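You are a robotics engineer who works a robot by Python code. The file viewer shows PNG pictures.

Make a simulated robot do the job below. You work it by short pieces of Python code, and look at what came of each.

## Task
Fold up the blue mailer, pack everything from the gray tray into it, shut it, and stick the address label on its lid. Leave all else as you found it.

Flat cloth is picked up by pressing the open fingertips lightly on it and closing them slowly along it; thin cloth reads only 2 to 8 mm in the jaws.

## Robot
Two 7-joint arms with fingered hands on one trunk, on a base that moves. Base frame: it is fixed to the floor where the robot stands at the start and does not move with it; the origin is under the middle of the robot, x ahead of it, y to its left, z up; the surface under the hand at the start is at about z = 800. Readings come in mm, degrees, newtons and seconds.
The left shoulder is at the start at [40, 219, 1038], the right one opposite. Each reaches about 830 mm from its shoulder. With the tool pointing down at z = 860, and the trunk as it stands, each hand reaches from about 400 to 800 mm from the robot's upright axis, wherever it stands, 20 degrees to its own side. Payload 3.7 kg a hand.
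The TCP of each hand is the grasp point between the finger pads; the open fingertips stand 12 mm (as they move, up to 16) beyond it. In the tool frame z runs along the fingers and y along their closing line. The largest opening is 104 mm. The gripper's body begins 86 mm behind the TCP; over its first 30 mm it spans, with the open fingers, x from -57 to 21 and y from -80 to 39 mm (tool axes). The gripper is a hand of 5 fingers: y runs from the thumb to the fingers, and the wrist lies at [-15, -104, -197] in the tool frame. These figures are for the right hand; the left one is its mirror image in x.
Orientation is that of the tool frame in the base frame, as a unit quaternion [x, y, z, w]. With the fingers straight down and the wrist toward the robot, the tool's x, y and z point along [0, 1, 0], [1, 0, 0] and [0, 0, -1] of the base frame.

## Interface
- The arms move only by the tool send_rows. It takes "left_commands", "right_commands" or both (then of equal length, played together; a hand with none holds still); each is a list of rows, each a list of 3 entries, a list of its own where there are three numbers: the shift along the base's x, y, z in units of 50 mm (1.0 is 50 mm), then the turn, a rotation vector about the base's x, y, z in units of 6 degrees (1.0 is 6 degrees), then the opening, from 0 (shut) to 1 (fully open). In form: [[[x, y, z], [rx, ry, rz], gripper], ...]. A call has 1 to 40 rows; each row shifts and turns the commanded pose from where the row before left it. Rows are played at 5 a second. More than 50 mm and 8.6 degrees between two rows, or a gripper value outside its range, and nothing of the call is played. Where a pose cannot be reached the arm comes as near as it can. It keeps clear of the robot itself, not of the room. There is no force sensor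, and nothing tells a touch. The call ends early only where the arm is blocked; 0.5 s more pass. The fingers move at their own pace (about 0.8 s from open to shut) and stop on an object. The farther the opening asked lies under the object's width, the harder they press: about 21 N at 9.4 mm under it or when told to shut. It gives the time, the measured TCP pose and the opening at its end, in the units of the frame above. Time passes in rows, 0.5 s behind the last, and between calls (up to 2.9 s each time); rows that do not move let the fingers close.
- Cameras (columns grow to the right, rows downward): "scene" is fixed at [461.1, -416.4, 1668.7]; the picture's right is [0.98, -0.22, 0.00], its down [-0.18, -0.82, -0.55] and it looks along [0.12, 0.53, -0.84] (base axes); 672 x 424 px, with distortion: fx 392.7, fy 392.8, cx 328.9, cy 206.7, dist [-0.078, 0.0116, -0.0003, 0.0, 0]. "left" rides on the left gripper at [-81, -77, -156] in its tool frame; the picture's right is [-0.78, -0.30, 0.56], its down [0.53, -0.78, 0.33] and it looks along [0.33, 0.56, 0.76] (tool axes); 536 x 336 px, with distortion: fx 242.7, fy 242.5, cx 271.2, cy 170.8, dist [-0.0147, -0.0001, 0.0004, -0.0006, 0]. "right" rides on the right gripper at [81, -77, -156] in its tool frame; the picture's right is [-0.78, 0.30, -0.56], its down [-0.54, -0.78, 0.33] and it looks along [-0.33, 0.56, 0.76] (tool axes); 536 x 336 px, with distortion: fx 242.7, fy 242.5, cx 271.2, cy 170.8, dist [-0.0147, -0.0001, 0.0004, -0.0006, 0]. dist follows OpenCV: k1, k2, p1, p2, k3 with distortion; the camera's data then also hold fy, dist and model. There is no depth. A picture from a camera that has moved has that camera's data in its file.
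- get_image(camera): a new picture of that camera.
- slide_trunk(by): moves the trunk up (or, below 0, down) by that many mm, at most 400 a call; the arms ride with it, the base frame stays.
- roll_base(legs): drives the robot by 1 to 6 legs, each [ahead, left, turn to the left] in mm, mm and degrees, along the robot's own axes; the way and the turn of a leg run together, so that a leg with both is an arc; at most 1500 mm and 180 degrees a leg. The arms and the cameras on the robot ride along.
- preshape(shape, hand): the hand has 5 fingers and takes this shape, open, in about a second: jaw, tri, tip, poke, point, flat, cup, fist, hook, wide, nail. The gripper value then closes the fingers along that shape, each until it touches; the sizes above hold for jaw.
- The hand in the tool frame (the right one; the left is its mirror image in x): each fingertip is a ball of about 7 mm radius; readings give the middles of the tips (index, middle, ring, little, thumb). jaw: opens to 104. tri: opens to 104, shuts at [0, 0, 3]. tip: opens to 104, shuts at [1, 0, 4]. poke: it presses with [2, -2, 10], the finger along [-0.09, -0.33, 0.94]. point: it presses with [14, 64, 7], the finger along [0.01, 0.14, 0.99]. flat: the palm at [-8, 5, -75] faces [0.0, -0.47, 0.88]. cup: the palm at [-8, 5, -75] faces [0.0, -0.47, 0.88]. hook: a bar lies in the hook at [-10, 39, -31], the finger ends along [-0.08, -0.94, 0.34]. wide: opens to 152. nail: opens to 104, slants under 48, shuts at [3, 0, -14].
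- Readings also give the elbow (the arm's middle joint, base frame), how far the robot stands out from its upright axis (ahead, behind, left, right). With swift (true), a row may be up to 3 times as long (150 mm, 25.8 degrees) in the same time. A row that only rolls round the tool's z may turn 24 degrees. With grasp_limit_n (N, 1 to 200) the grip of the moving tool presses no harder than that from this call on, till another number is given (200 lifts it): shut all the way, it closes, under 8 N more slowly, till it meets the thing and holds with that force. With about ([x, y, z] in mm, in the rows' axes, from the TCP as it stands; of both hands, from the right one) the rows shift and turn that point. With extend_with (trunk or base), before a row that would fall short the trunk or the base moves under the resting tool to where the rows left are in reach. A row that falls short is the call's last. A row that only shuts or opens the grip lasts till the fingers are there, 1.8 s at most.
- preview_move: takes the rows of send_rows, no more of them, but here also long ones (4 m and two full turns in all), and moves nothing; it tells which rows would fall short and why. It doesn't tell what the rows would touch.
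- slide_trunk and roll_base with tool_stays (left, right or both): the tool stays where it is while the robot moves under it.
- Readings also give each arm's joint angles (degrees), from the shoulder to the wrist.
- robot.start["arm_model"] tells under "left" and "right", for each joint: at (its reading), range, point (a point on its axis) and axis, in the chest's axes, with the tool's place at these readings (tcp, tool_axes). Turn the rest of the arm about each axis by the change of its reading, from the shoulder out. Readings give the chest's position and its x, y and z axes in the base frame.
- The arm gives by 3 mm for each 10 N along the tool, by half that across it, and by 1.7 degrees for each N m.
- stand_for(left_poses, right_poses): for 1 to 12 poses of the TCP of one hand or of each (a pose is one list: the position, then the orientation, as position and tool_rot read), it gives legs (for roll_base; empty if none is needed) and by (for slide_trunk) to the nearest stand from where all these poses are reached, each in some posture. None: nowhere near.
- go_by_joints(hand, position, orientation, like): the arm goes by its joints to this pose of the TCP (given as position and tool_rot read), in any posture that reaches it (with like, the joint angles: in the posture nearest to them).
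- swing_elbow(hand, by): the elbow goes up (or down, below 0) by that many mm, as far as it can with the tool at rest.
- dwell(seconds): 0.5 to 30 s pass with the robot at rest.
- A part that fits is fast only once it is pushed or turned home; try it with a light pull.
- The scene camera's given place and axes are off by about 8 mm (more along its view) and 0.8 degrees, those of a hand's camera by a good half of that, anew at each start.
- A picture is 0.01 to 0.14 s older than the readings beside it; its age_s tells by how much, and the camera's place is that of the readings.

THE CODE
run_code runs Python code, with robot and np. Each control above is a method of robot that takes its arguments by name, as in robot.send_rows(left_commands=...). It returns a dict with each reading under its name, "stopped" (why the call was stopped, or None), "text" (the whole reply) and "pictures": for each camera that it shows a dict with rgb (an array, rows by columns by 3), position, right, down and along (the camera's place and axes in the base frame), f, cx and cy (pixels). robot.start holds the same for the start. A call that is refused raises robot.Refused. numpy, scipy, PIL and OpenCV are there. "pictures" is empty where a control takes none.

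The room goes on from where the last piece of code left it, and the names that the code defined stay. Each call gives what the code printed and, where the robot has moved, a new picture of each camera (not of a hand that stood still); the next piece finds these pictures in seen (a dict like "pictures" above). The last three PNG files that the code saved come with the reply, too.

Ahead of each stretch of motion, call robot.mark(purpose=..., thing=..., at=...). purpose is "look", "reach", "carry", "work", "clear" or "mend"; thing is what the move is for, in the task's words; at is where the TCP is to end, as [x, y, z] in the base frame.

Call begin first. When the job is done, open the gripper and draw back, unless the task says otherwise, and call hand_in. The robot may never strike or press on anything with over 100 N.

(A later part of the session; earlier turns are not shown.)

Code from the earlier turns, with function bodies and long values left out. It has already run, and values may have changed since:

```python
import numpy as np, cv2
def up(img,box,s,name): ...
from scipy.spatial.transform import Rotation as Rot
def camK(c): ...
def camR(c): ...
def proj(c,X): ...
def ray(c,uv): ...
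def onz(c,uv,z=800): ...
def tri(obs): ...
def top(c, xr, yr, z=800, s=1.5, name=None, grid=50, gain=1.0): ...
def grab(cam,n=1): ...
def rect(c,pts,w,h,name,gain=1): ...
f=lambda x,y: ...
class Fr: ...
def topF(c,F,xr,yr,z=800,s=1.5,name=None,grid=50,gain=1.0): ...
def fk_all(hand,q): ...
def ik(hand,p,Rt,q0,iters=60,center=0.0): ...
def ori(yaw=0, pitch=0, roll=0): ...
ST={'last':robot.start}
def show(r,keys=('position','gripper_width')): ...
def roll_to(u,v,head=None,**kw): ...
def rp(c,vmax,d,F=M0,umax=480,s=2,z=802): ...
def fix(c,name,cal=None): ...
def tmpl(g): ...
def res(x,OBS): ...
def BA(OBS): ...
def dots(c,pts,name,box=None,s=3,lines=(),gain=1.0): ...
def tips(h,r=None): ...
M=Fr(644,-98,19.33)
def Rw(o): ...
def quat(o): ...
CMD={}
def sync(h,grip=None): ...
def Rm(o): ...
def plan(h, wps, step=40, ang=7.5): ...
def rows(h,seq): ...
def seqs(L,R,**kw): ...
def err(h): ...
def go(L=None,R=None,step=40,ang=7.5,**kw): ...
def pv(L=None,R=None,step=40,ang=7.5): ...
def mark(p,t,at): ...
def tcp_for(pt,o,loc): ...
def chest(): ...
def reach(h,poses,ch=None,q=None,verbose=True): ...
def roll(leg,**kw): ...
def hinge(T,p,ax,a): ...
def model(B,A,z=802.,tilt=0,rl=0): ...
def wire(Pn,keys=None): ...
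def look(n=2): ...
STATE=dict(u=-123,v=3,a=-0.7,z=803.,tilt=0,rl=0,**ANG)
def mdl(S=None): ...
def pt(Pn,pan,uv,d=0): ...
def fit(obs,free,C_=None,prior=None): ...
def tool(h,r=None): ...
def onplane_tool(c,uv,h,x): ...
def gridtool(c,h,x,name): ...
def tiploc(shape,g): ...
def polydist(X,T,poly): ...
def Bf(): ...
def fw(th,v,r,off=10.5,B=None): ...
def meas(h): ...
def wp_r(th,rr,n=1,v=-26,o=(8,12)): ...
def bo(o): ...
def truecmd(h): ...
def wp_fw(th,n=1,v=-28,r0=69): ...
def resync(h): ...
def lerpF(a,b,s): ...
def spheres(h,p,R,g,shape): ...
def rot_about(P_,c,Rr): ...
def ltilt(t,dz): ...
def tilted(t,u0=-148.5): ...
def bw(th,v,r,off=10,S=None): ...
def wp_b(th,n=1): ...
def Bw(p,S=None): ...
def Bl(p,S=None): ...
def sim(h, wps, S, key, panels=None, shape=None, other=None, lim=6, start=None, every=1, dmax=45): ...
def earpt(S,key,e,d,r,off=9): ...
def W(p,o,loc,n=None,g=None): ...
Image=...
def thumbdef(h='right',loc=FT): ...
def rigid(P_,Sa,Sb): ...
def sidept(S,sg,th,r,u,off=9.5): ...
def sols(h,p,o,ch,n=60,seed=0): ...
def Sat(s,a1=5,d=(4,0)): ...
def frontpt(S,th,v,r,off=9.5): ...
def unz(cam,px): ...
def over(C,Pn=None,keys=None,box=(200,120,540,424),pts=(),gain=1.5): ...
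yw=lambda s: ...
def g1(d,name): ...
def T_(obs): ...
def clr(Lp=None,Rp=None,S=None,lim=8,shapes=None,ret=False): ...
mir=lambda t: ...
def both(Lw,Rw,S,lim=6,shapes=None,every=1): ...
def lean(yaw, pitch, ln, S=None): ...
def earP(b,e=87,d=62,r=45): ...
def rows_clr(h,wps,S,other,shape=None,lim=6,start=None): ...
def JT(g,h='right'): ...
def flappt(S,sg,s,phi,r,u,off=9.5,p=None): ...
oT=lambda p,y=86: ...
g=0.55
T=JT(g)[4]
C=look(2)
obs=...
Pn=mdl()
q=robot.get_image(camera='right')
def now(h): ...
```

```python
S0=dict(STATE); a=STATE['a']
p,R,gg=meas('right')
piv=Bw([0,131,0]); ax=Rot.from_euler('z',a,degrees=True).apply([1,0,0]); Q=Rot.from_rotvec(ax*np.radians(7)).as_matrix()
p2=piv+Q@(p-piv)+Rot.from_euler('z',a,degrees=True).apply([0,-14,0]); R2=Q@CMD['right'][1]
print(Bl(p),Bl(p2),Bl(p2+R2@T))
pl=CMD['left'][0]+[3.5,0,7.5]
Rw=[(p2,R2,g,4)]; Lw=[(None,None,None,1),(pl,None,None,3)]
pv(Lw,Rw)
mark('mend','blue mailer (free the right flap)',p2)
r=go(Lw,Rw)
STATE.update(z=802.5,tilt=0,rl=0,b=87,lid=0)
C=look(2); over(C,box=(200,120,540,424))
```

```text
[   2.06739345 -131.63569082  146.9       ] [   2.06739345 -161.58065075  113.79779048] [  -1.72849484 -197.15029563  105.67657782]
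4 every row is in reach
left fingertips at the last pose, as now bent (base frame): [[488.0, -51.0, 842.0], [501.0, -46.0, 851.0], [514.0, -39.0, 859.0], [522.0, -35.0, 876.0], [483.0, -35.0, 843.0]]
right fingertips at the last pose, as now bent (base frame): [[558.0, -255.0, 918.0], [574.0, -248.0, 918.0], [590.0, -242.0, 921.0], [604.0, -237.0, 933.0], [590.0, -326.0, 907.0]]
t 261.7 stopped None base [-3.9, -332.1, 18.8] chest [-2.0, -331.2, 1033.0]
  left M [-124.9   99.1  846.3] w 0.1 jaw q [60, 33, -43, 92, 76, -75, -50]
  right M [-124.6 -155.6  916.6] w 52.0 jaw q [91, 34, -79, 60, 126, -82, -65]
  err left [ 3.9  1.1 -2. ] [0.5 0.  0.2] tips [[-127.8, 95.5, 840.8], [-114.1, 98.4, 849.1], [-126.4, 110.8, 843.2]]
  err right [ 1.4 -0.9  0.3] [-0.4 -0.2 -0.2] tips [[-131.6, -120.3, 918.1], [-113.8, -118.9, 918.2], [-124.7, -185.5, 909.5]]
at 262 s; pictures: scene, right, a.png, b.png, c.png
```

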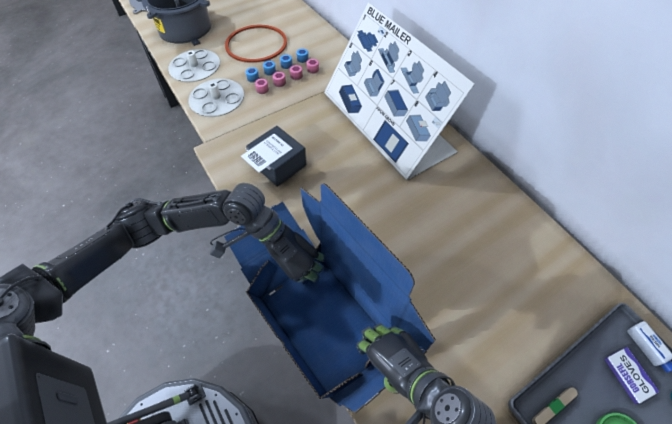

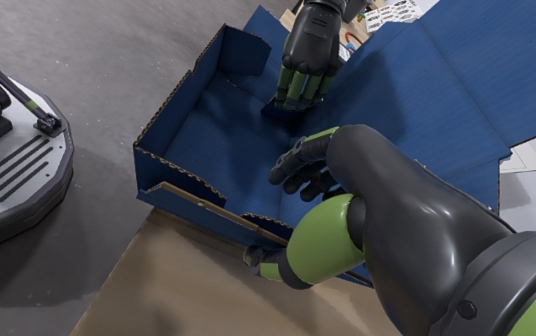

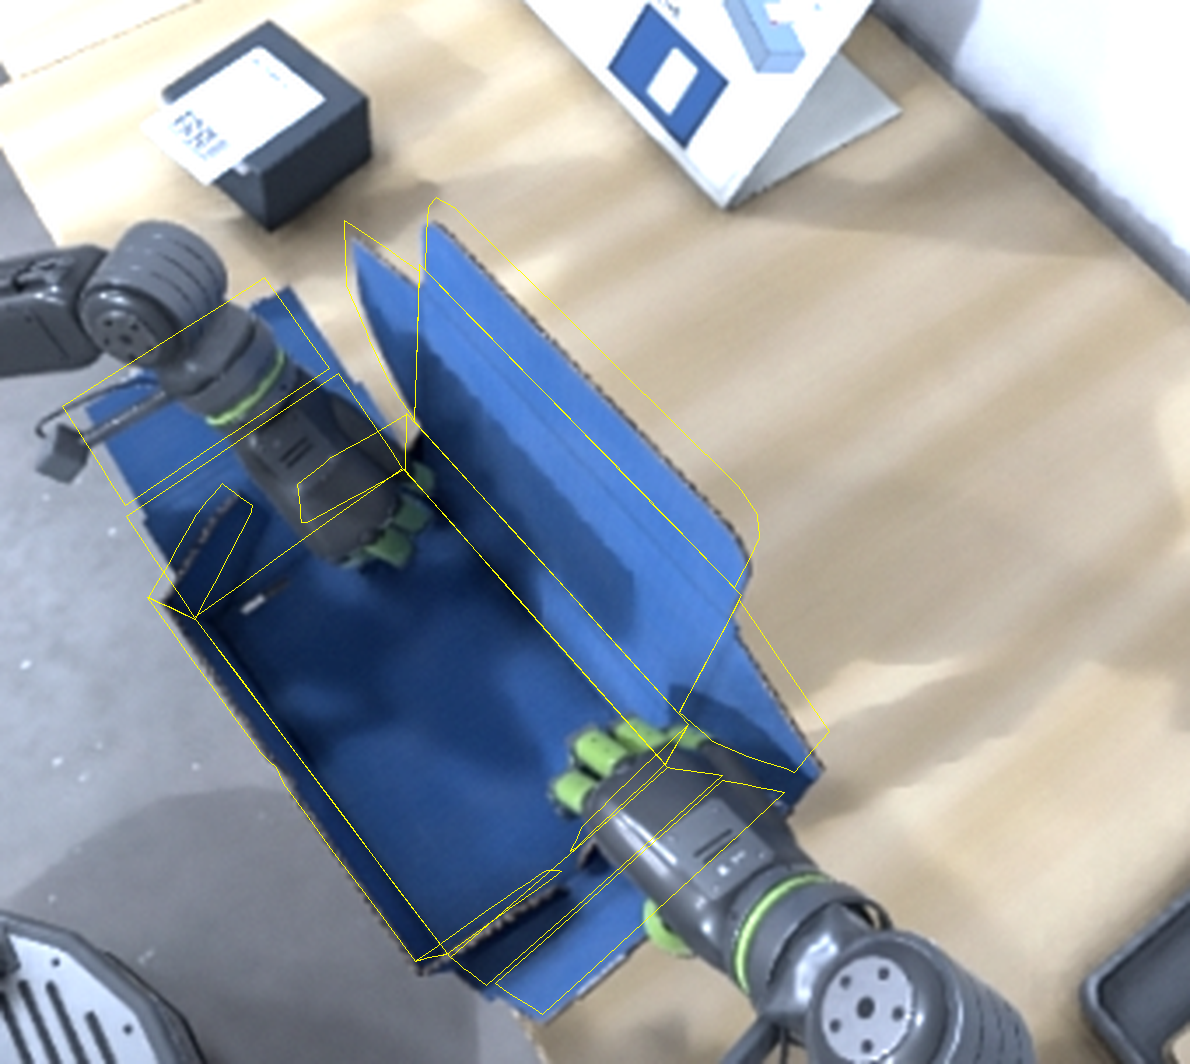

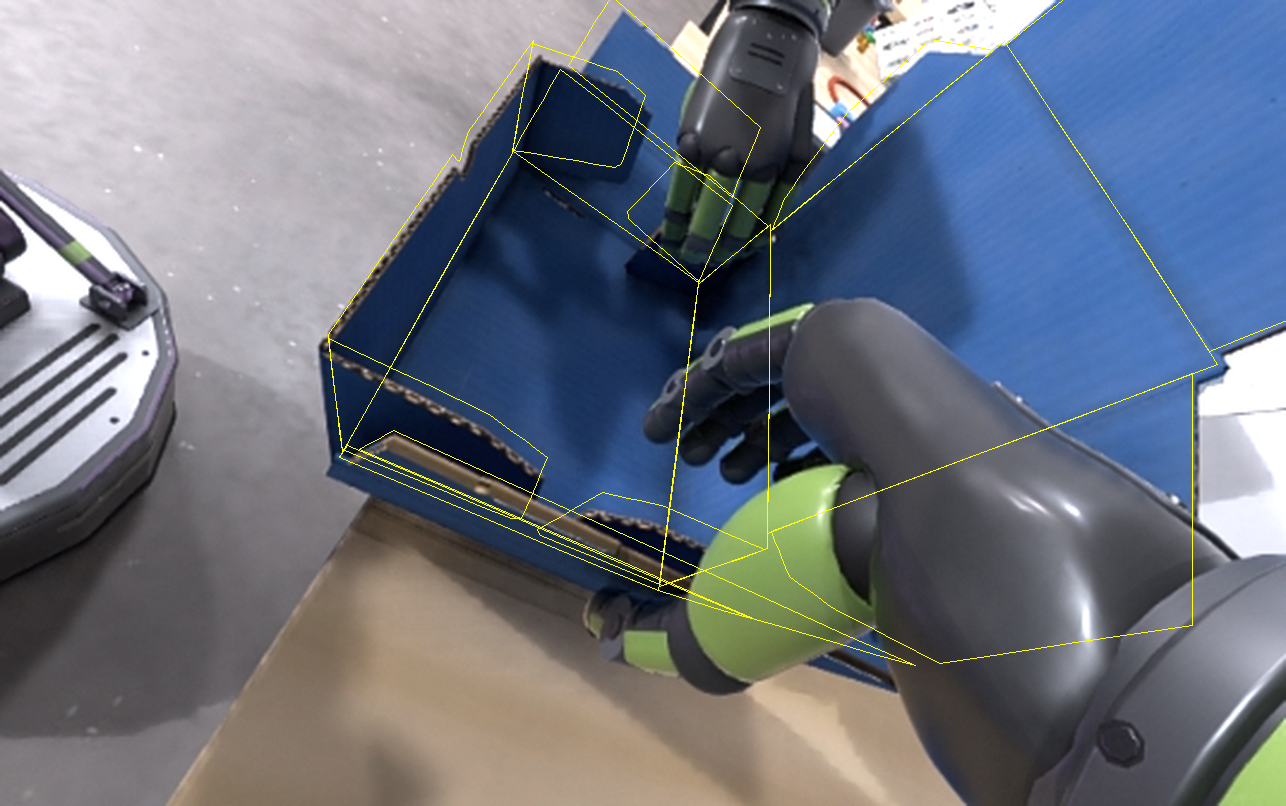

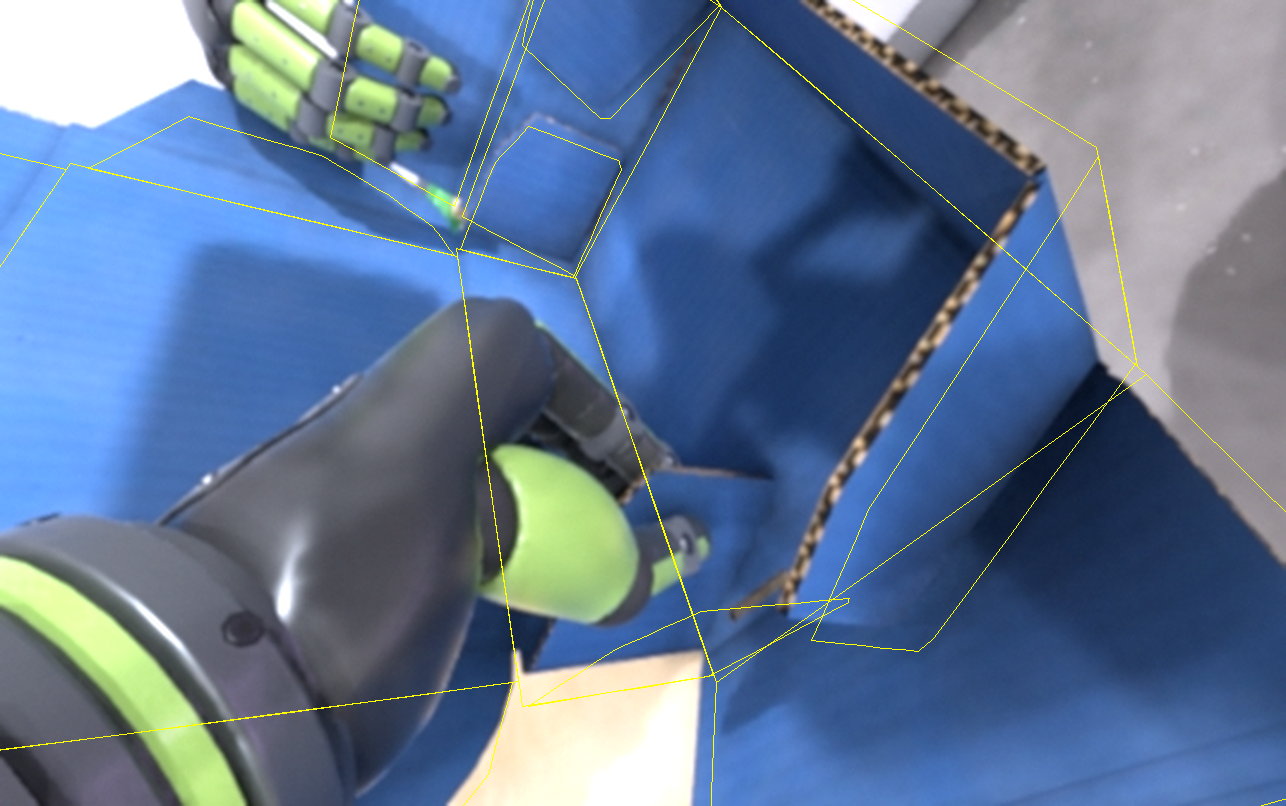

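```python
obs=[('right','iR',(-80,-292.7),(392,433)),('right','iR',((-80,-292.7),(80,-292.7)),(860,660)),('right','f',(-163,129),(540,58)),('right','f',(-163,-129),(321,346)),
('right','f',(-163,11),(468,152)),('right','f',(-163,-11),(455,170)),('right','sR',(-85.5,-210),(328,474)),
('right','eFR',(-146,-210),(543,480)),('right','eBR',(146,-210),(587,513)),('right','dR',(324,-121),(1197,387)),('right','lid',(330,-121),(1228,370)),('right','iL',(-80,292.7),(623,12)),('right','dL',(300,189.6),(932,53)),
('left','f',(-163,129),(1045,168)),('left','eFL',(-146,210),(787,608)),('left','base',(85.5,131.5),(702,651)),('left','b',(163,129),(525,673)),('left','base',(-85.5,131.5),(1100,363)),('left','dR',(300,-189.6),(192,80)),('left','eBR',(146,-210),(533,116)),
('scene','dL',(300,189.6),(352,240)),('scene','dR',(300,-189.6),(822,772)),('scene','dR',(324,-121),(737,625)),('scene','f',(-163,129),(165,607)),('scene','f',(-163,-129),(420,972)),
('scene','iL',(80,292.7),(288,287)),('scene','eFR',(-146,-210),(565,892)),('scene','iR',(-80,-292.7),(547,1020))]
fit(obs,['u','v','a','z','tilt','rl','f','b','eFR','eBR','eFL','sL','sR','iR','lid','dR'])
over(C,box=(200,120,540,424)); print(Bl(M.l(tips('right'))).round(1)); print(Bl(M.l(tips('left'))).round(1))
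Pn=mdl(); print(Bl(Pn['iR']).round(1)); print(Bl(Pn['base']).round(1)); print(Bl(Pn['dR']).round(1))
im=Image.fromarray(C['left']['rgb']).crop((70,0,290,130)).resize((1320,780),Image.BICUBIC); im.save('d.png')
```

```text
{'u': -143.6, 'v': -5.6, 'a': 5.8, 'z': 800.8, 'tilt': -0.3, 'rl': -1.2, 'f': 73.6, 'b': 89.8, 'eFR': 81.9, 'eBR': 88.2, 'eFL': 66.0, 'sL': 29.4, 'sR': 65.0, 'iR': 7.8, 'lid': -1.1, 'dR': 8.4} res [1.  1.4 2.3 1.8 2.7 1.9 0.4 1.3 0.5 1.7 2.  2.4 3.  4.7 0.4 1.4 1.2 1.8
 1.7 0.2 1.5 2.1 1.4 1.3 1.  0.3 2.1 0.4]
[[   0.4 -115.3  115.6]
 [  18.2 -115.7  115.7]
 [  34.6 -118.1  119.7]
 [  50.1 -118.6  131.2]
 [   0.7 -180.8  107. ]]
[[ 25.8  99.1  38.3]
 [ 39.8 100.5  46.6]
 [ 53.9 101.4  54.6]
 [ 63.4 101.3  71.1]
 [ 28.7 114.1  40.7]]
[[ -81.6 -165.4   79.3]
 [  82.4 -165.4   78.5]
 [  80.7 -186.5  151.7]
 [ -79.3 -186.5  152.5]]
[[ -85.5 -131.5    1.4]
 [ -85.5  131.5   -3.9]
 [  85.5  131.5   -4.8]
 [  85.5 -131.5    0.5]]
[[  86.2 -119.4   79.8]
 [  90.6 -116.2  238.7]
 [  79.8 -184.5  216.4]
 [  78.1 -185.8  152.4]
 [  80.6 -163.2  115.9]
 [  82.9 -143.9   91.4]]
at 262 s; pictures: b.png, c.png, d.png
```

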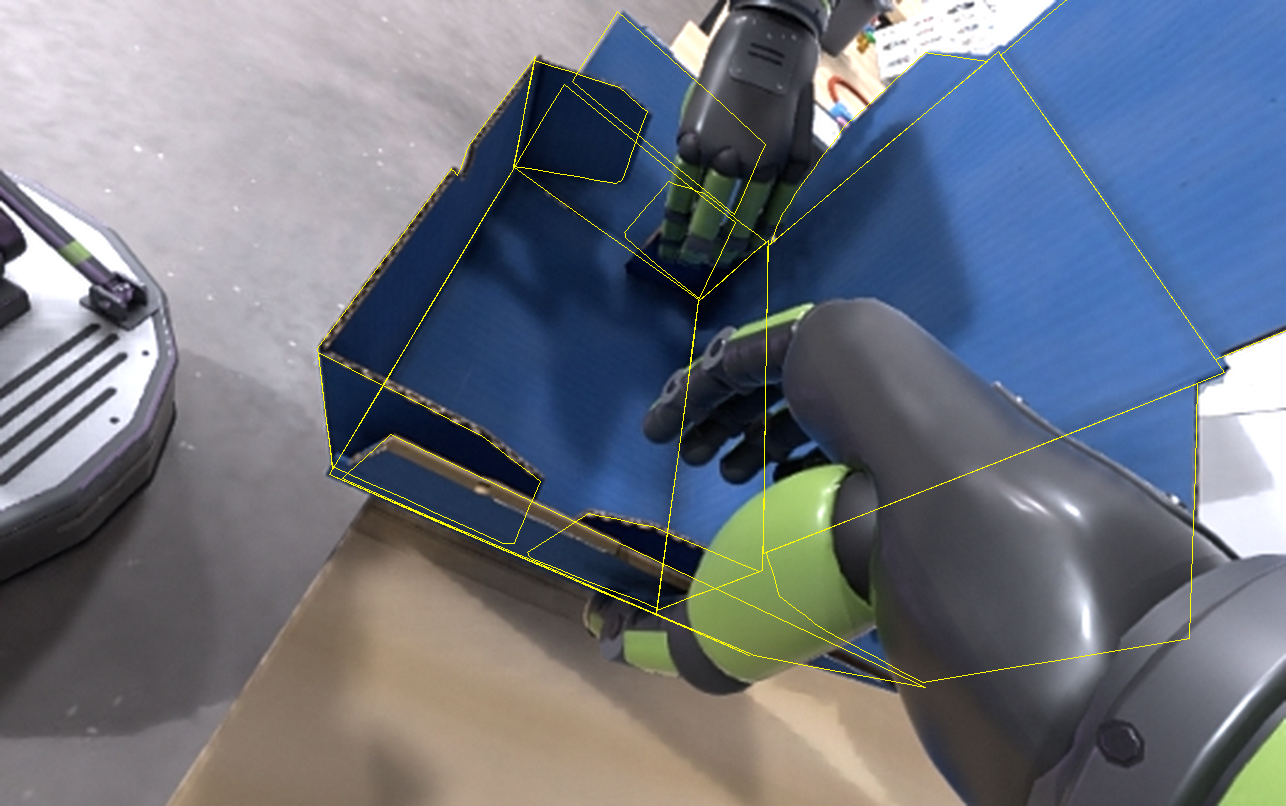

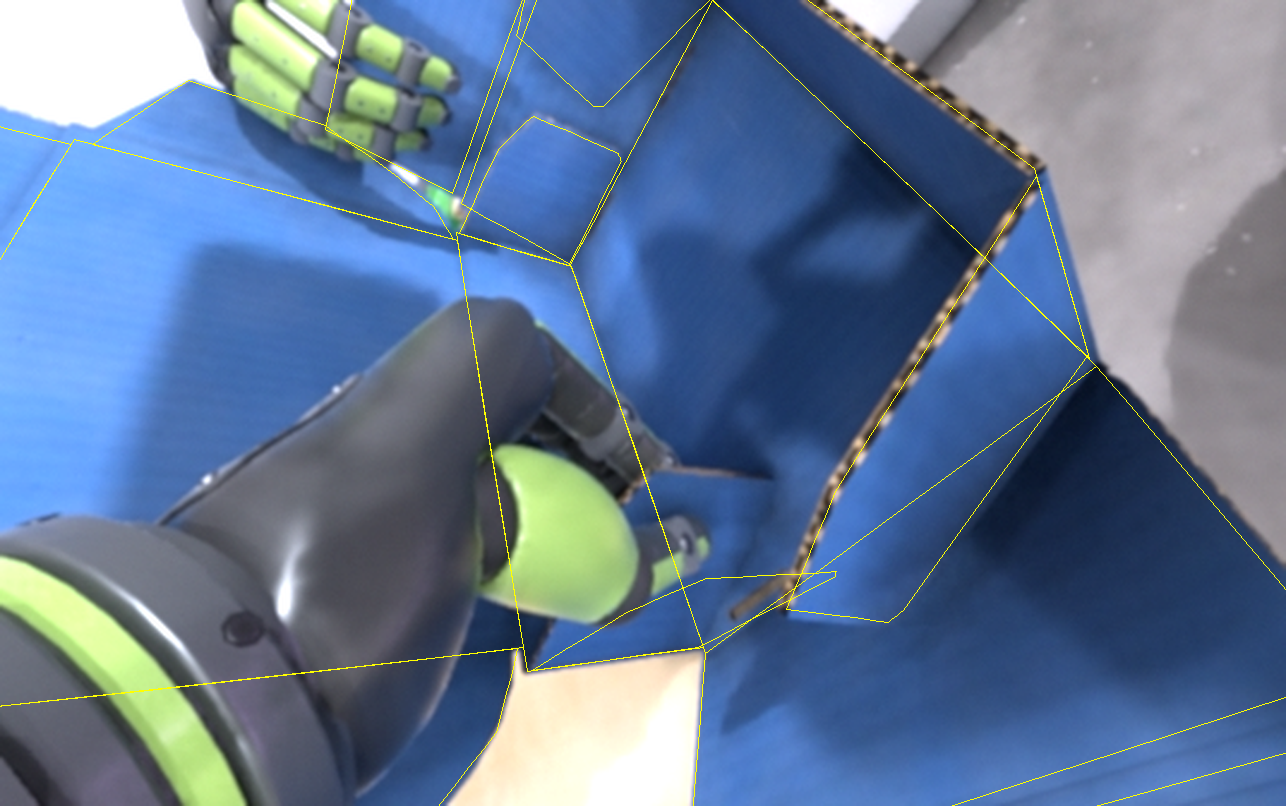

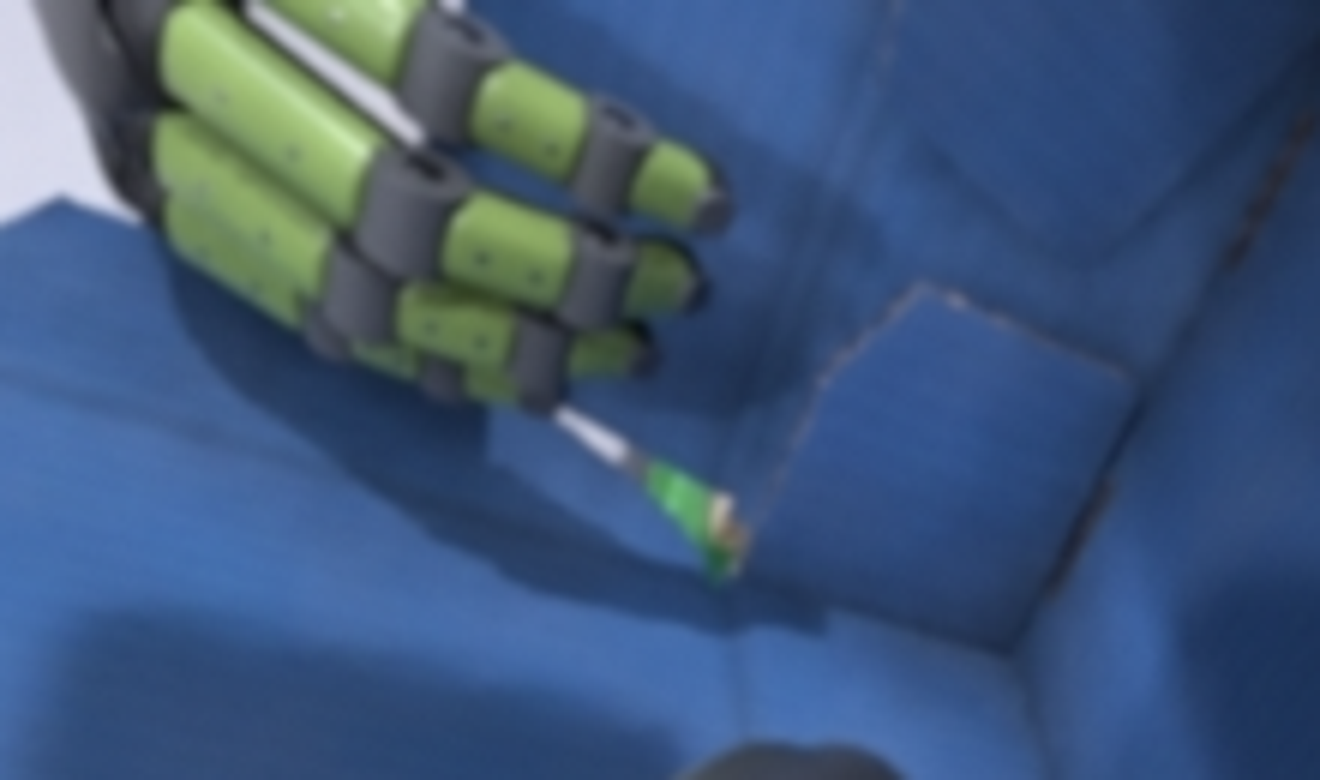

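```python
STATE.update(z=802.5,tilt=0,rl=0,sR=66); a=STATE['a']; S=dict(STATE)
RB=Rot.from_euler('z',a,degrees=True)
def rotB(h,piv,axis,deg,S=None,pose=None):
    S=S or STATE; p,R,gg=pose or CMD[h]; Q=Rot.from_rotvec(Rot.from_euler('z',S['a'],degrees=True).apply(axis)*np.radians(deg)).as_matrix(); c=Bw(piv,S)
    return (c+Q@(p-c),Q@R,gg)
Lb=rotB('left',[85.5,0,0],[0,1,0],6.5); print(Lb[0]-CMD['left'][0])
S2=dict(S,b=84,eBL=115)
clr(Lb,meas('right'),S2,lim=8)
pu=[W(flappt(S,-1,s,ph,r,0)+RB.apply([0,dv,-2]),oT(p,86),T,1,g) for s,ph,r,p,dv in ((75,10,34,8,2),(83,13,35,6,3),(90,20,36,4,4),(90,34,37,2,5),(90,48,38,0,5),(90,62,39,0,5),(90,76,40,0,4),(90,90,40,0,3))]
print(Bl(CMD['right'][0]+CMD['right'][1]@T).round(1),[Bl(w[0]+Rm(w[1])@T).round().tolist() for w in pu])
sim('right',pu[3:],dict(S2,sR=90,eFR=90,eBR=90),'iR',other=Lb,start=pu[2],lim=20)
pv([Lb+(2,)],[(None,None,None,2)]+pu)
```

```text
[5.54282136 0.55901479 6.54307563]
LR 153 middleP/middleP | l:eBL index-3,middle3,thumbP7,thumb-3 | r:iR thenar-7,thumbP-6,thumb2
[  -0.5 -185.8  105.7] [[0.0, -163.0, 113.0], [0.0, -144.0, 118.0], [0.0, -123.0, 120.0], [0.0, -112.0, 119.0], [0.0, -102.0, 115.0], [0.0, -93.0, 109.0], [0.0, -87.0, 101.0], [0.0, -84.0, 91.0]]
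0 iR 44 iR thumb d1 [0, -253, -11] | 
1 iR 57 iR thumb d1 [0, -255, -11] | 
2 iR 69 iR thumb d0 [0, -258, -11] | 
3 iR 82 iR thumb d1 [0, -259, -11] | 
4 iR 95 iR thumb d1 [0, -259, -11] | 
10 every row is in reach
left fingertips at the last pose, as now bent (base frame): [[496.0, -51.0, 850.0], [506.0, -43.0, 857.0], [520.0, -36.0, 863.0], [530.0, -31.0, 878.0], [492.0, -37.0, 851.0]]
right fingertips at the last pose, as now bent (base frame): [[515.0, -162.0, 891.0], [530.0, -155.0, 891.0], [546.0, -149.0, 895.0], [559.0, -142.0, 907.0], [545.0, -223.0, 892.0]]
at 262 s; pictures: scene
```

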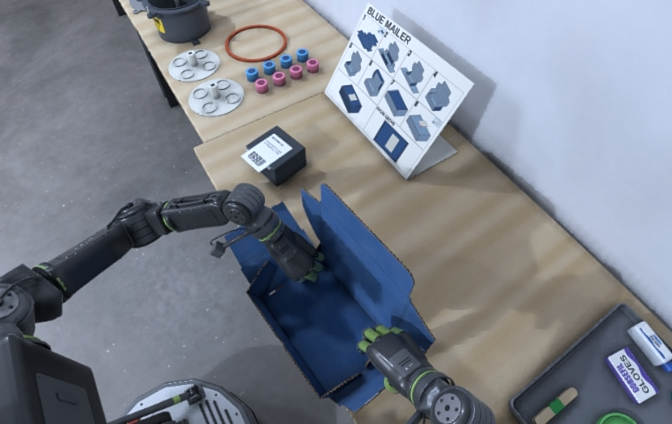

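```python
mark('work','blue mailer (right side wall)',pu[1][0])
r=go([Lb+(2,)],[(None,None,None,3)]+pu[:2])
STATE.update(b=85,sR=82,iR=14)
C=look(2); over(C,box=(200,120,540,424))
```

```text
t 263.4 stopped None base [-3.9, -332.2, 18.8] chest [-2.1, -331.2, 1033.1]
  left M [-121.8   97.1  855.1] w 0.1 jaw q [63, 30, -43, 84, 81, -79, -50]
  right M [-128.2 -115.5  926.7] w 61.3 jaw q [93, 30, -79, 62, 123, -80, -60]
  err left [ 1.4 -1.5  0.3] [-0.   0.3 -0.2] tips [[-128.4, 92.8, 849.1], [-110.7, 96.3, 856.6], [-123.7, 107.0, 850.5]]
  err right [ 2.1 -2.8 -0.3] [-0.1 -0.1 -0.1] tips [[-135.6, -80.3, 926.5], [-117.8, -78.6, 926.7], [-127.3, -152.8, 918.8]]
at 264 s; pictures: scene, right, left, a.png, b.png, c.png
```

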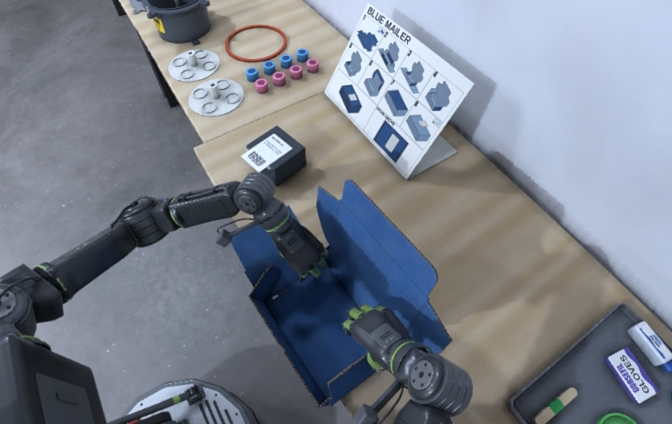

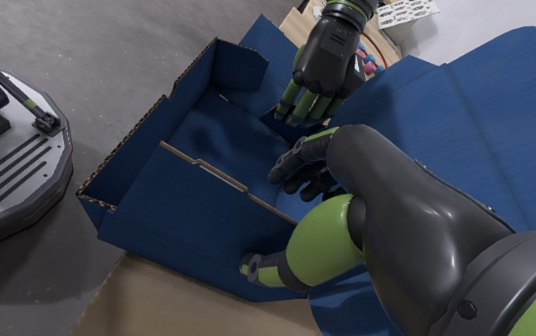

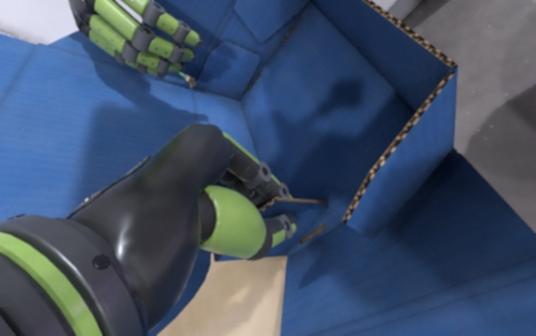

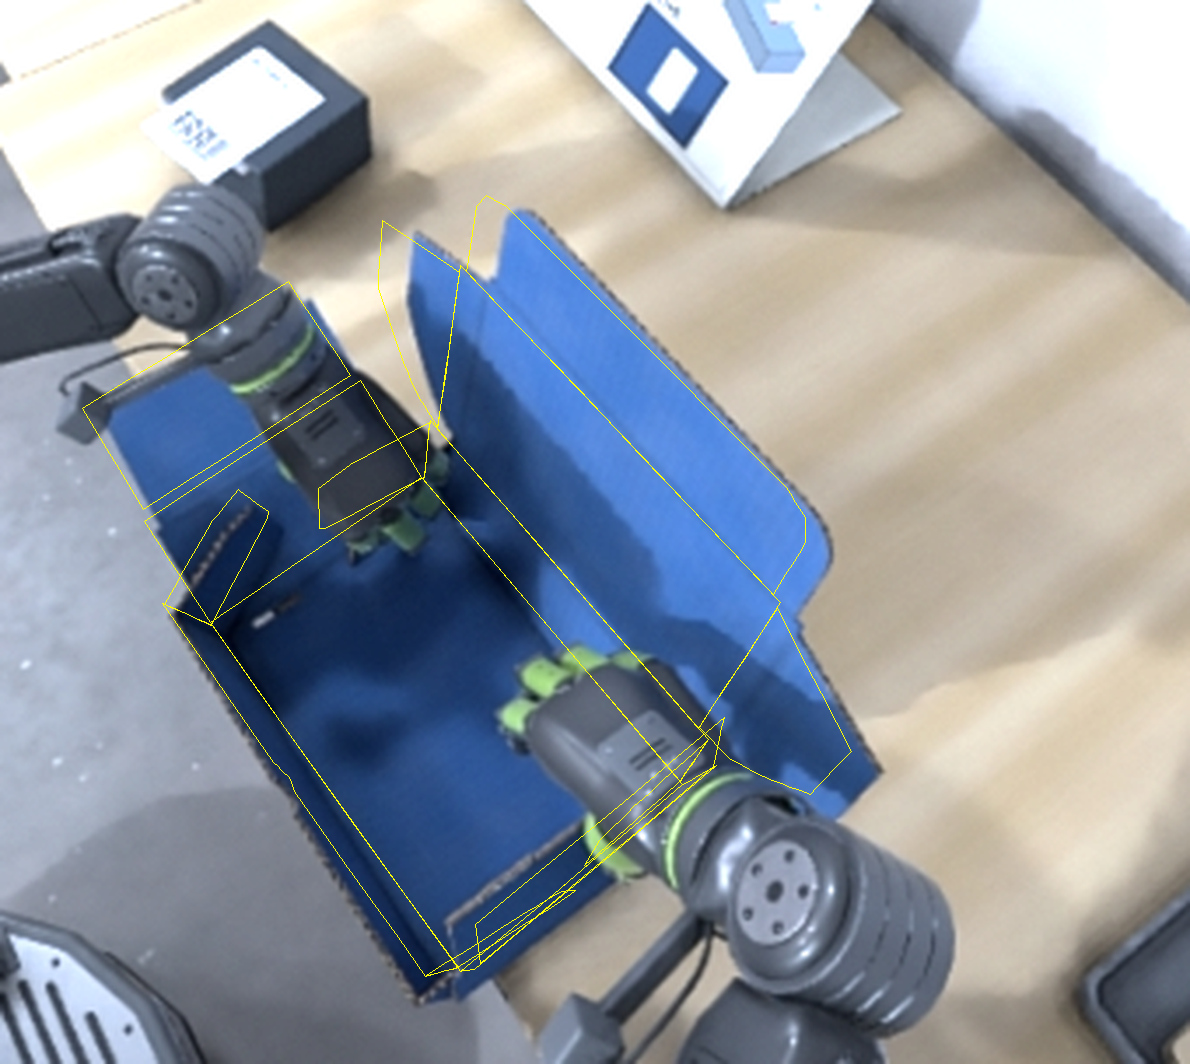

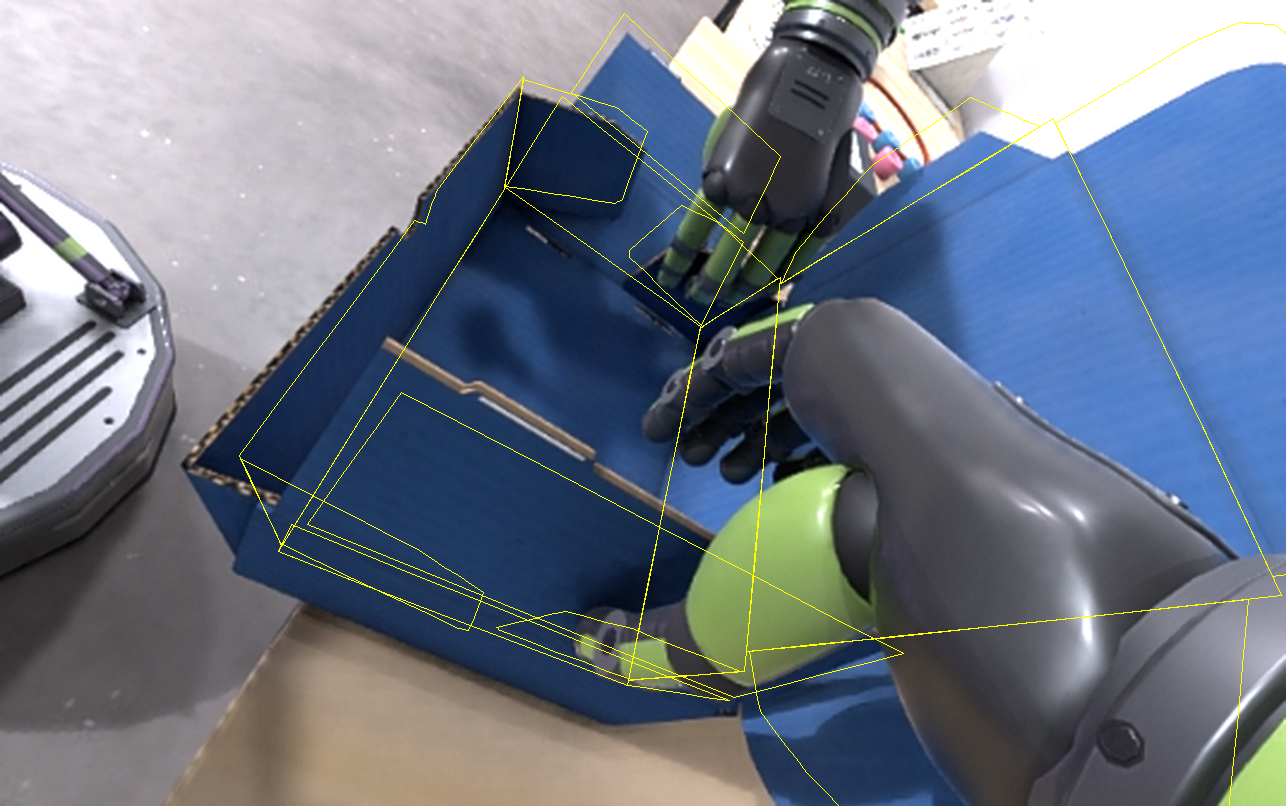

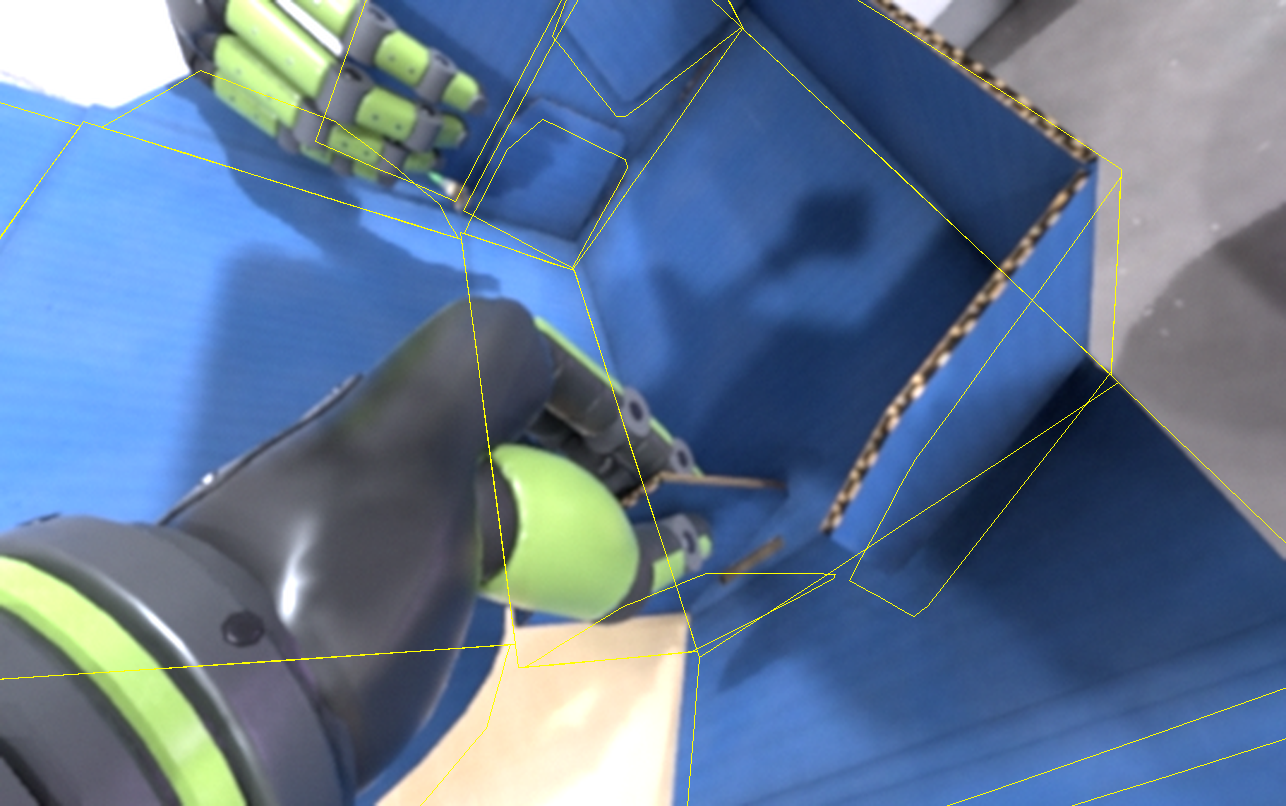

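```python
obs=[('right','iR',(-80,-292.7),(388,340)),('right','iR',((-80,-292.7),(80,-292.7)),(680,515)),('right','f',(-163,129),(521,93)),('right','f',(-163,-129),(183,467)),
('right','f',(-163,11),(418,202)),('right','f',(-163,-11),(395,228)),('right','sR',(-85.5,-210),(233,571)),('right','sR',(85.5,-210),(738,713)),('right','base',(85.5,-131.5),(610,724)),
('right','iL',(-80,292.7),(628,33)),('right','dL',(300,189.6),(982,132)),('right','lid',(330,121),(1057,157)),
('left','f',(-163,129),(1097,157)),('left','eFL',(-146,210),(825,530)),('left','base',(85.5,131.5),(688,612)),('left','b',(163,129),(517,626)),('left','base',(-85.5,131.5),(1090,357)),('left','eBR',(146,-210),(535,98)),('left','base',(85.5,-131.5),(577,241)),
('scene','dL',(300,189.6),(415,231)),('scene','dR',(300,-189.6),(883,770)),('scene','dR',(324,-121),(797,620)),('scene','f',(-163,129),(171,615)),('scene','f',(-163,-129),(417,1002)),
('scene','iL',(80,292.7),(310,299)),('scene','iR',(-80,-292.7),(447,920))]
fit(obs,['u','v','a','z','tilt','rl','f','b','eBR','eFL','sL','sR','iR','lid','dR'])
over(C,box=(200,120,540,424)); print(Bl(M.l(tips('right'))).round(1)); print(Bl(M.l(tips('left'))).round(1))
Pn=mdl(); print(Bl(Pn['iR']).round(1)); print(Bl(Pn['base']).round(1)); print(Bl(Pn['eFR']).round(1))
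```

```text
{'u': -145.2, 'v': -21.0, 'a': 3.7, 'z': 801.6, 'tilt': 0.1, 'rl': -1.6, 'f': 72.5, 'b': 82.4, 'eBR': 91.6, 'eFL': 66.5, 'sL': 30.7, 'sR': 79.7, 'iR': 33.1, 'lid': -1.3, 'dR': 4.2} res [ 0.7  0.6  3.   1.3  1.   1.3  8.  18.3  2.1  2.   2.8  1.5  3.8  0.9
  1.7  0.3  2.8  0.2  2.6  0.1  1.3  1.6  0.9  1.2  0.4  1.3]
[[   5.8  -59.8  124. ]
 [  23.6  -59.2  124.2]
 [  40.1  -60.7  128.4]
 [  55.4  -59.9  140.1]
 [   9.5 -132.7  116.3]]
[[ 24.1 112.5  46.6]
 [ 42.  114.8  54.1]
 [ 57.6 116.1  61.1]
 [ 68.3 116.5  75.6]
 [ 29.7 126.3  48. ]]
[[ -82.2 -142.5   86.6]
 [  81.8 -142.5   86.9]
 [  79.7 -111.1  156.4]
 [ -80.3 -111.1  156.1]]
[[ -85.5 -131.5    2.6]
 [ -85.5  131.4   -4.7]
 [  85.5  131.5   -4.4]
 [  85.5 -131.4    2.9]]
[[ -86.3 -128.9    4.9]
 [-108.3 -127.    74.5]
 [ -53.3 -134.7   87.9]
 [ -27.3 -138.2   84.7]
 [ -11.  -139.6   33.2]
 [ -13.6 -139.2   28.2]]
at 264 s; pictures: a.png, b.png, c.png
```

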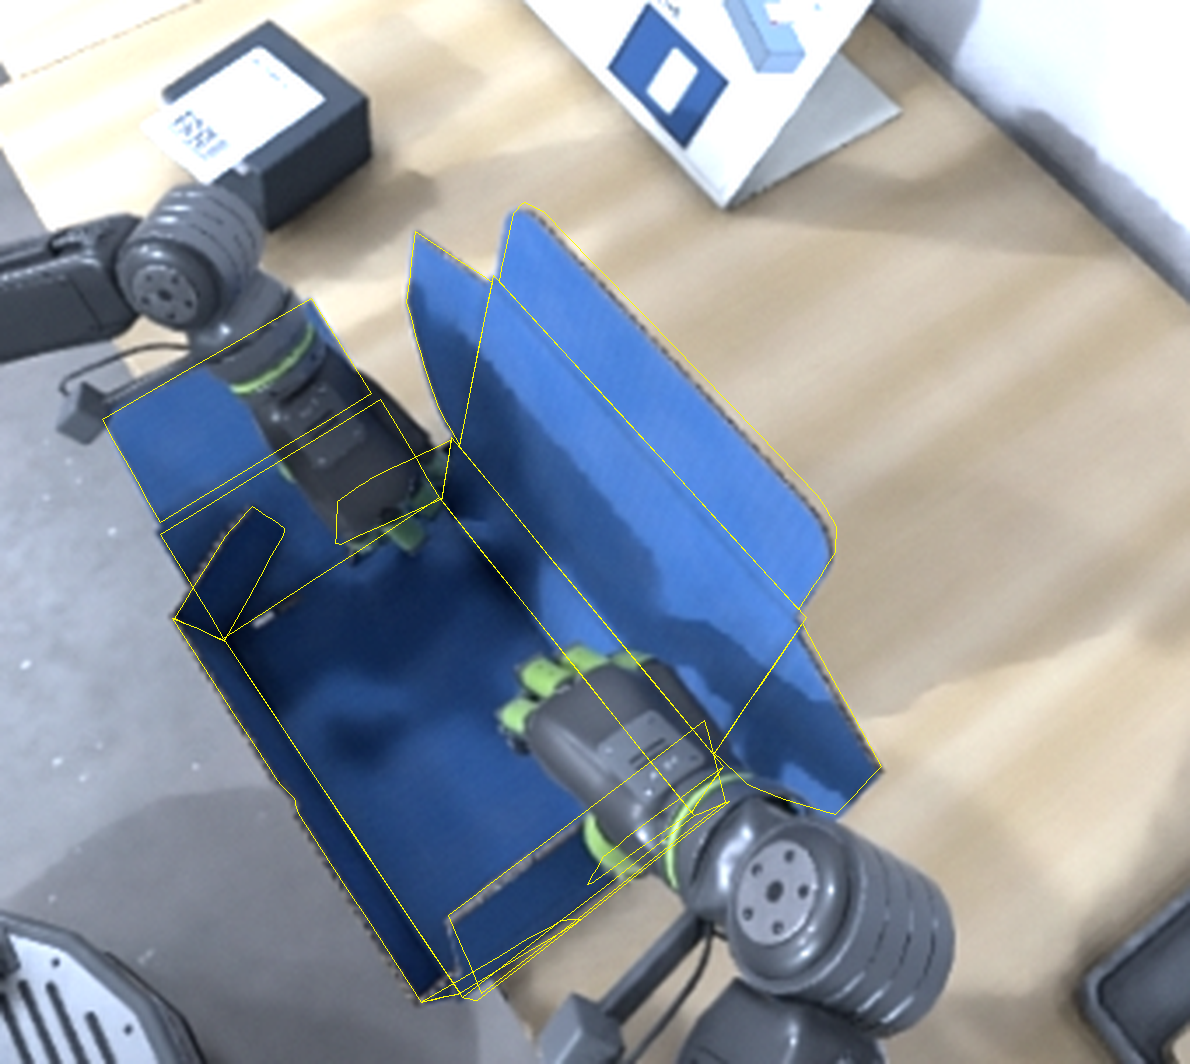

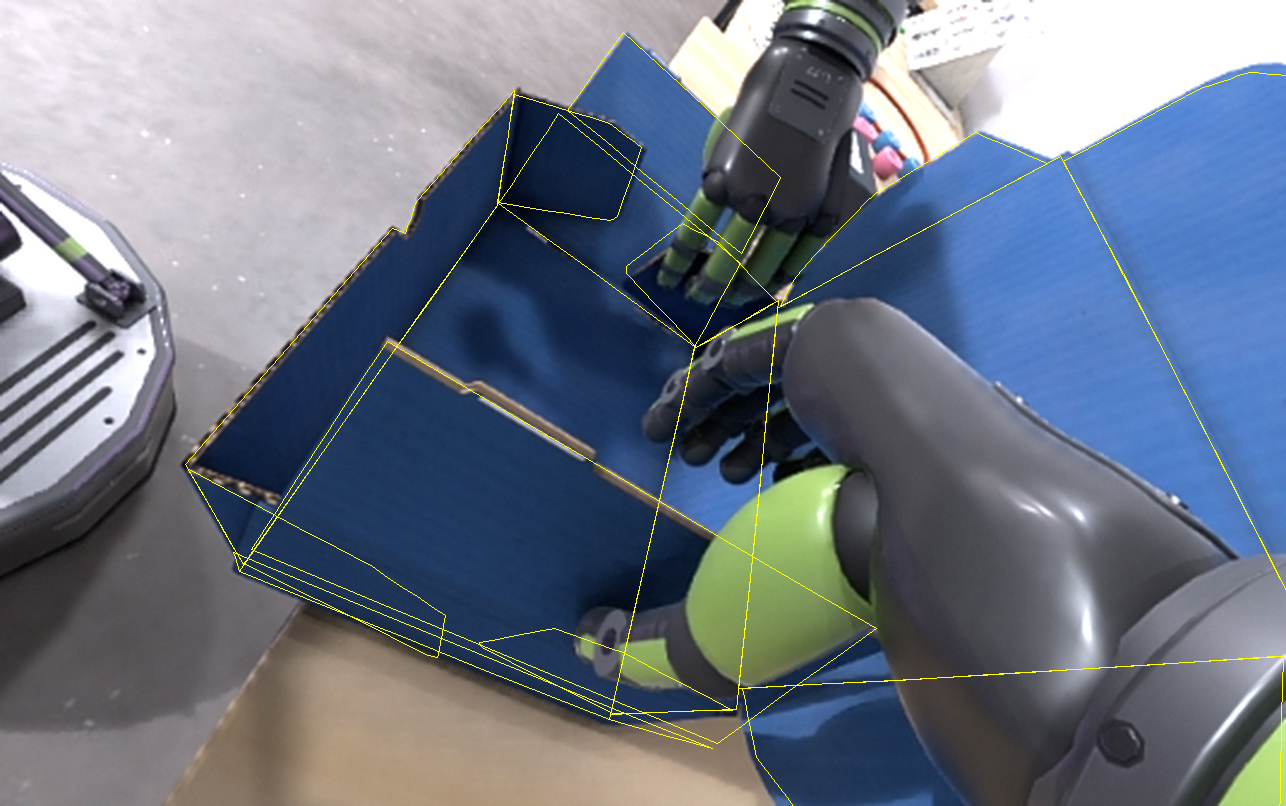

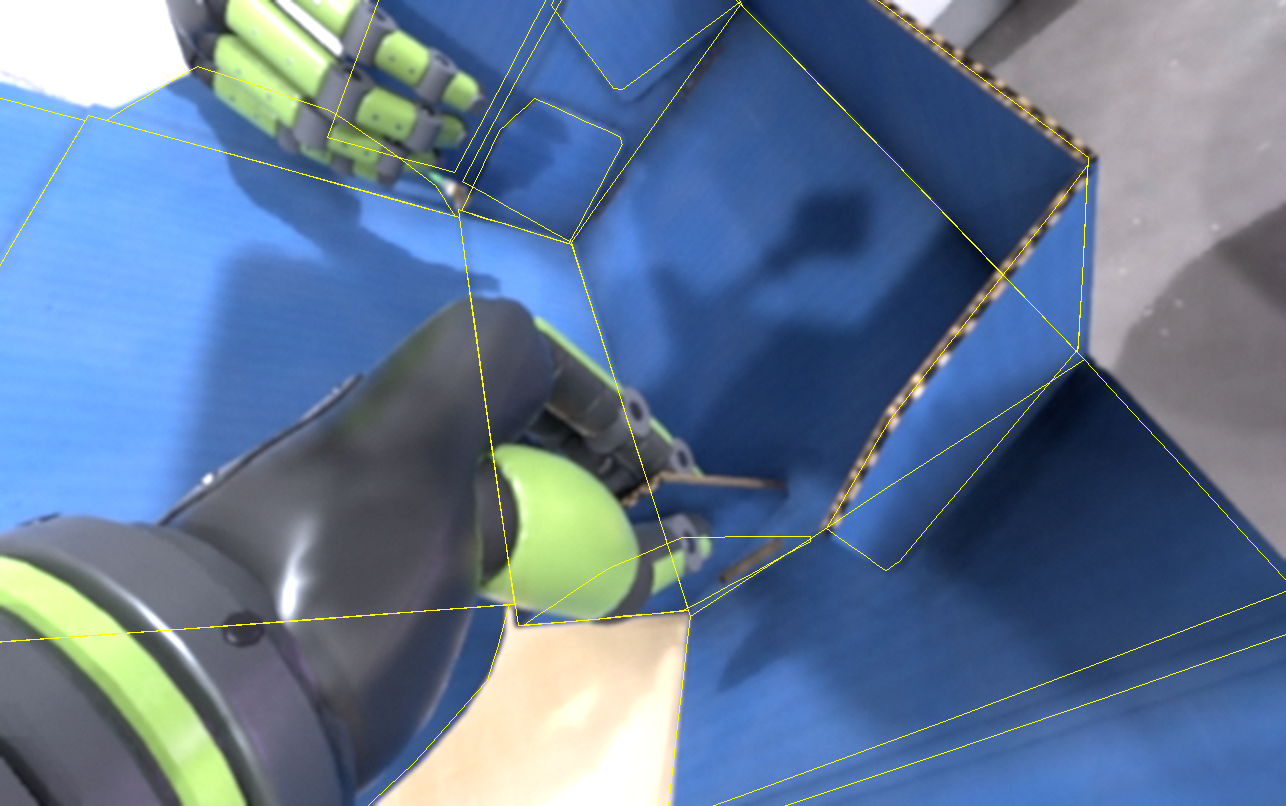

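```python
STATE.update(z=802.5,tilt=0,rl=0,sR=81,eFR=90,eBR=91,eBL=103); a=STATE['a']; S=dict(STATE); RB=Rot.from_euler('z',a,degrees=True)
oT=lambda p,y=84:(STATE['a']+y,p)
def TH(v,z,p,gg,u=6,y=84,n=1): return W(Bw([u,v,z]),oT(p,y),JT(gg)[4],n,gg)
for ph in (45,60,70): print(ph,Bl(flappt(S,-1,90,ph,32,6)).round(1))
s1=[W(flappt(S,-1,s,ph,32,8)+RB.apply([0,2,-1]),oT(p,86),JT(gg)[4],1,gg) for s,ph,p,gg in ((86,42,7,.6),(90,55,10,.66),(90,70,14,.72))]
s2=[TH(-108,108,22,.8),TH(-120,106,30,.86,3),TH(-132,100,38,.9,0),TH(-141,88,46,.9,-4,82),TH(-143,72,54,.88,-8,80)]
for w in s1+s2: print(Bl(w[0]+JT(w[2])@Rm(w[1]).T)[[0,1,3,4]].round().astype(int).tolist())
rows_clr('right',s1+s2,dict(S,sR=90,iR=50),meas('left'),lim=22)
pv(None,s1+s2)
```

```text
45 [   6.  -113.1  113.9]
60 [   6.  -105.3  108.4]
70 [   6.  -101.   103.7]
[[7, -44, 123], [24, -45, 122], [56, -49, 142], [8, -121, 115]]
[[8, -23, 123], [25, -24, 122], [56, -30, 143], [8, -106, 109]]
[[8, -11, 123], [25, -12, 123], [56, -20, 143], [8, -99, 103]]
[[10, -16, 144], [27, -18, 143], [57, -30, 163], [6, -108, 108]]
[[7, -29, 157], [23, -30, 157], [54, -46, 175], [3, -120, 106]]
[[3, -46, 166], [20, -47, 165], [50, -65, 182], [0, -132, 100]]
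[[1, -65, 165], [18, -66, 165], [47, -88, 179], [-4, -141, 88]]
[[-3, -80, 158], [14, -82, 157], [42, -106, 169], [-8, -143, 72]]
0 r:iR index20,middle20,ring18,little15,thumb8
1 r:iR thumbP13,thumb-6
2 r:iR thenar20,thumbP4,thumb-8
3 r:iR thumbP14,thumb-6
4 r:iR thumbP20,thumb0
5 r:sR thumb14 | r:iR thumb4
6 r:eFR thumb17 | r:eBR thumb19 | r:sR thumb4 | r:iR thumbP21,thumb3
7 r:eFR thumb11 | r:eBR thumb17 | r:sR thumbP17,thumb1 | r:iR index16,middle16,ring21,thumbP20,thumb11
8 every row is in reach
right fingertips at the last pose, as now bent (base frame): [[544.0, -250.0, 945.0], [561.0, -245.0, 946.0], [578.0, -245.0, 948.0], [595.0, -250.0, 957.0], [560.0, -291.0, 887.0]]
at 264 s; pictures: scene
```

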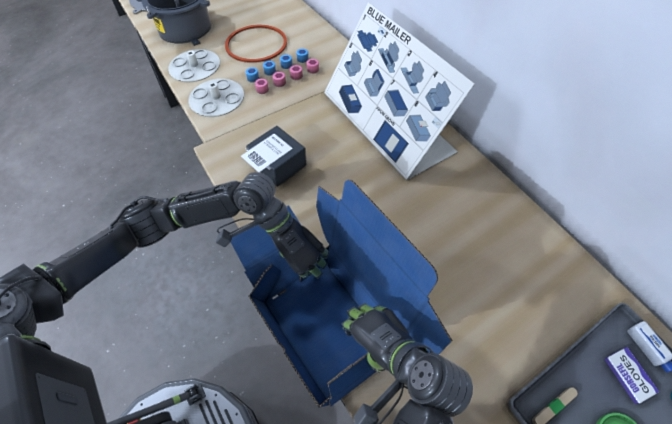

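```python
mark('work','blue mailer (roll the right flap over)',s1[-1][0])
r=go(None,s1)
STATE.update(sR=90,iR=70)
C=look(2); over(C,box=(200,120,540,424))
```

```text
t 264.6 stopped None base [-3.8, -332.2, 18.8] chest [-1.6, -332.4, 1036.9]
  left M [-121.3   99.3  853.7] w 0.1 jaw q [63, 30, -43, 84, 81, -79, -51]
  right M [-129.7  -77.9  921.1] w 76.0 jaw q [89, 30, -77, 66, 126, -72, -58]
  err right [ 1.  -2.2  2.7] [-0.4 -0.  -0.2] tips [[-134.3, -34.7, 927.4], [-118.5, -34.1, 927.4], [-128.8, -125.7, 907.8]]
at 265 s; pictures: scene, right, a.png, b.png, c.png
```

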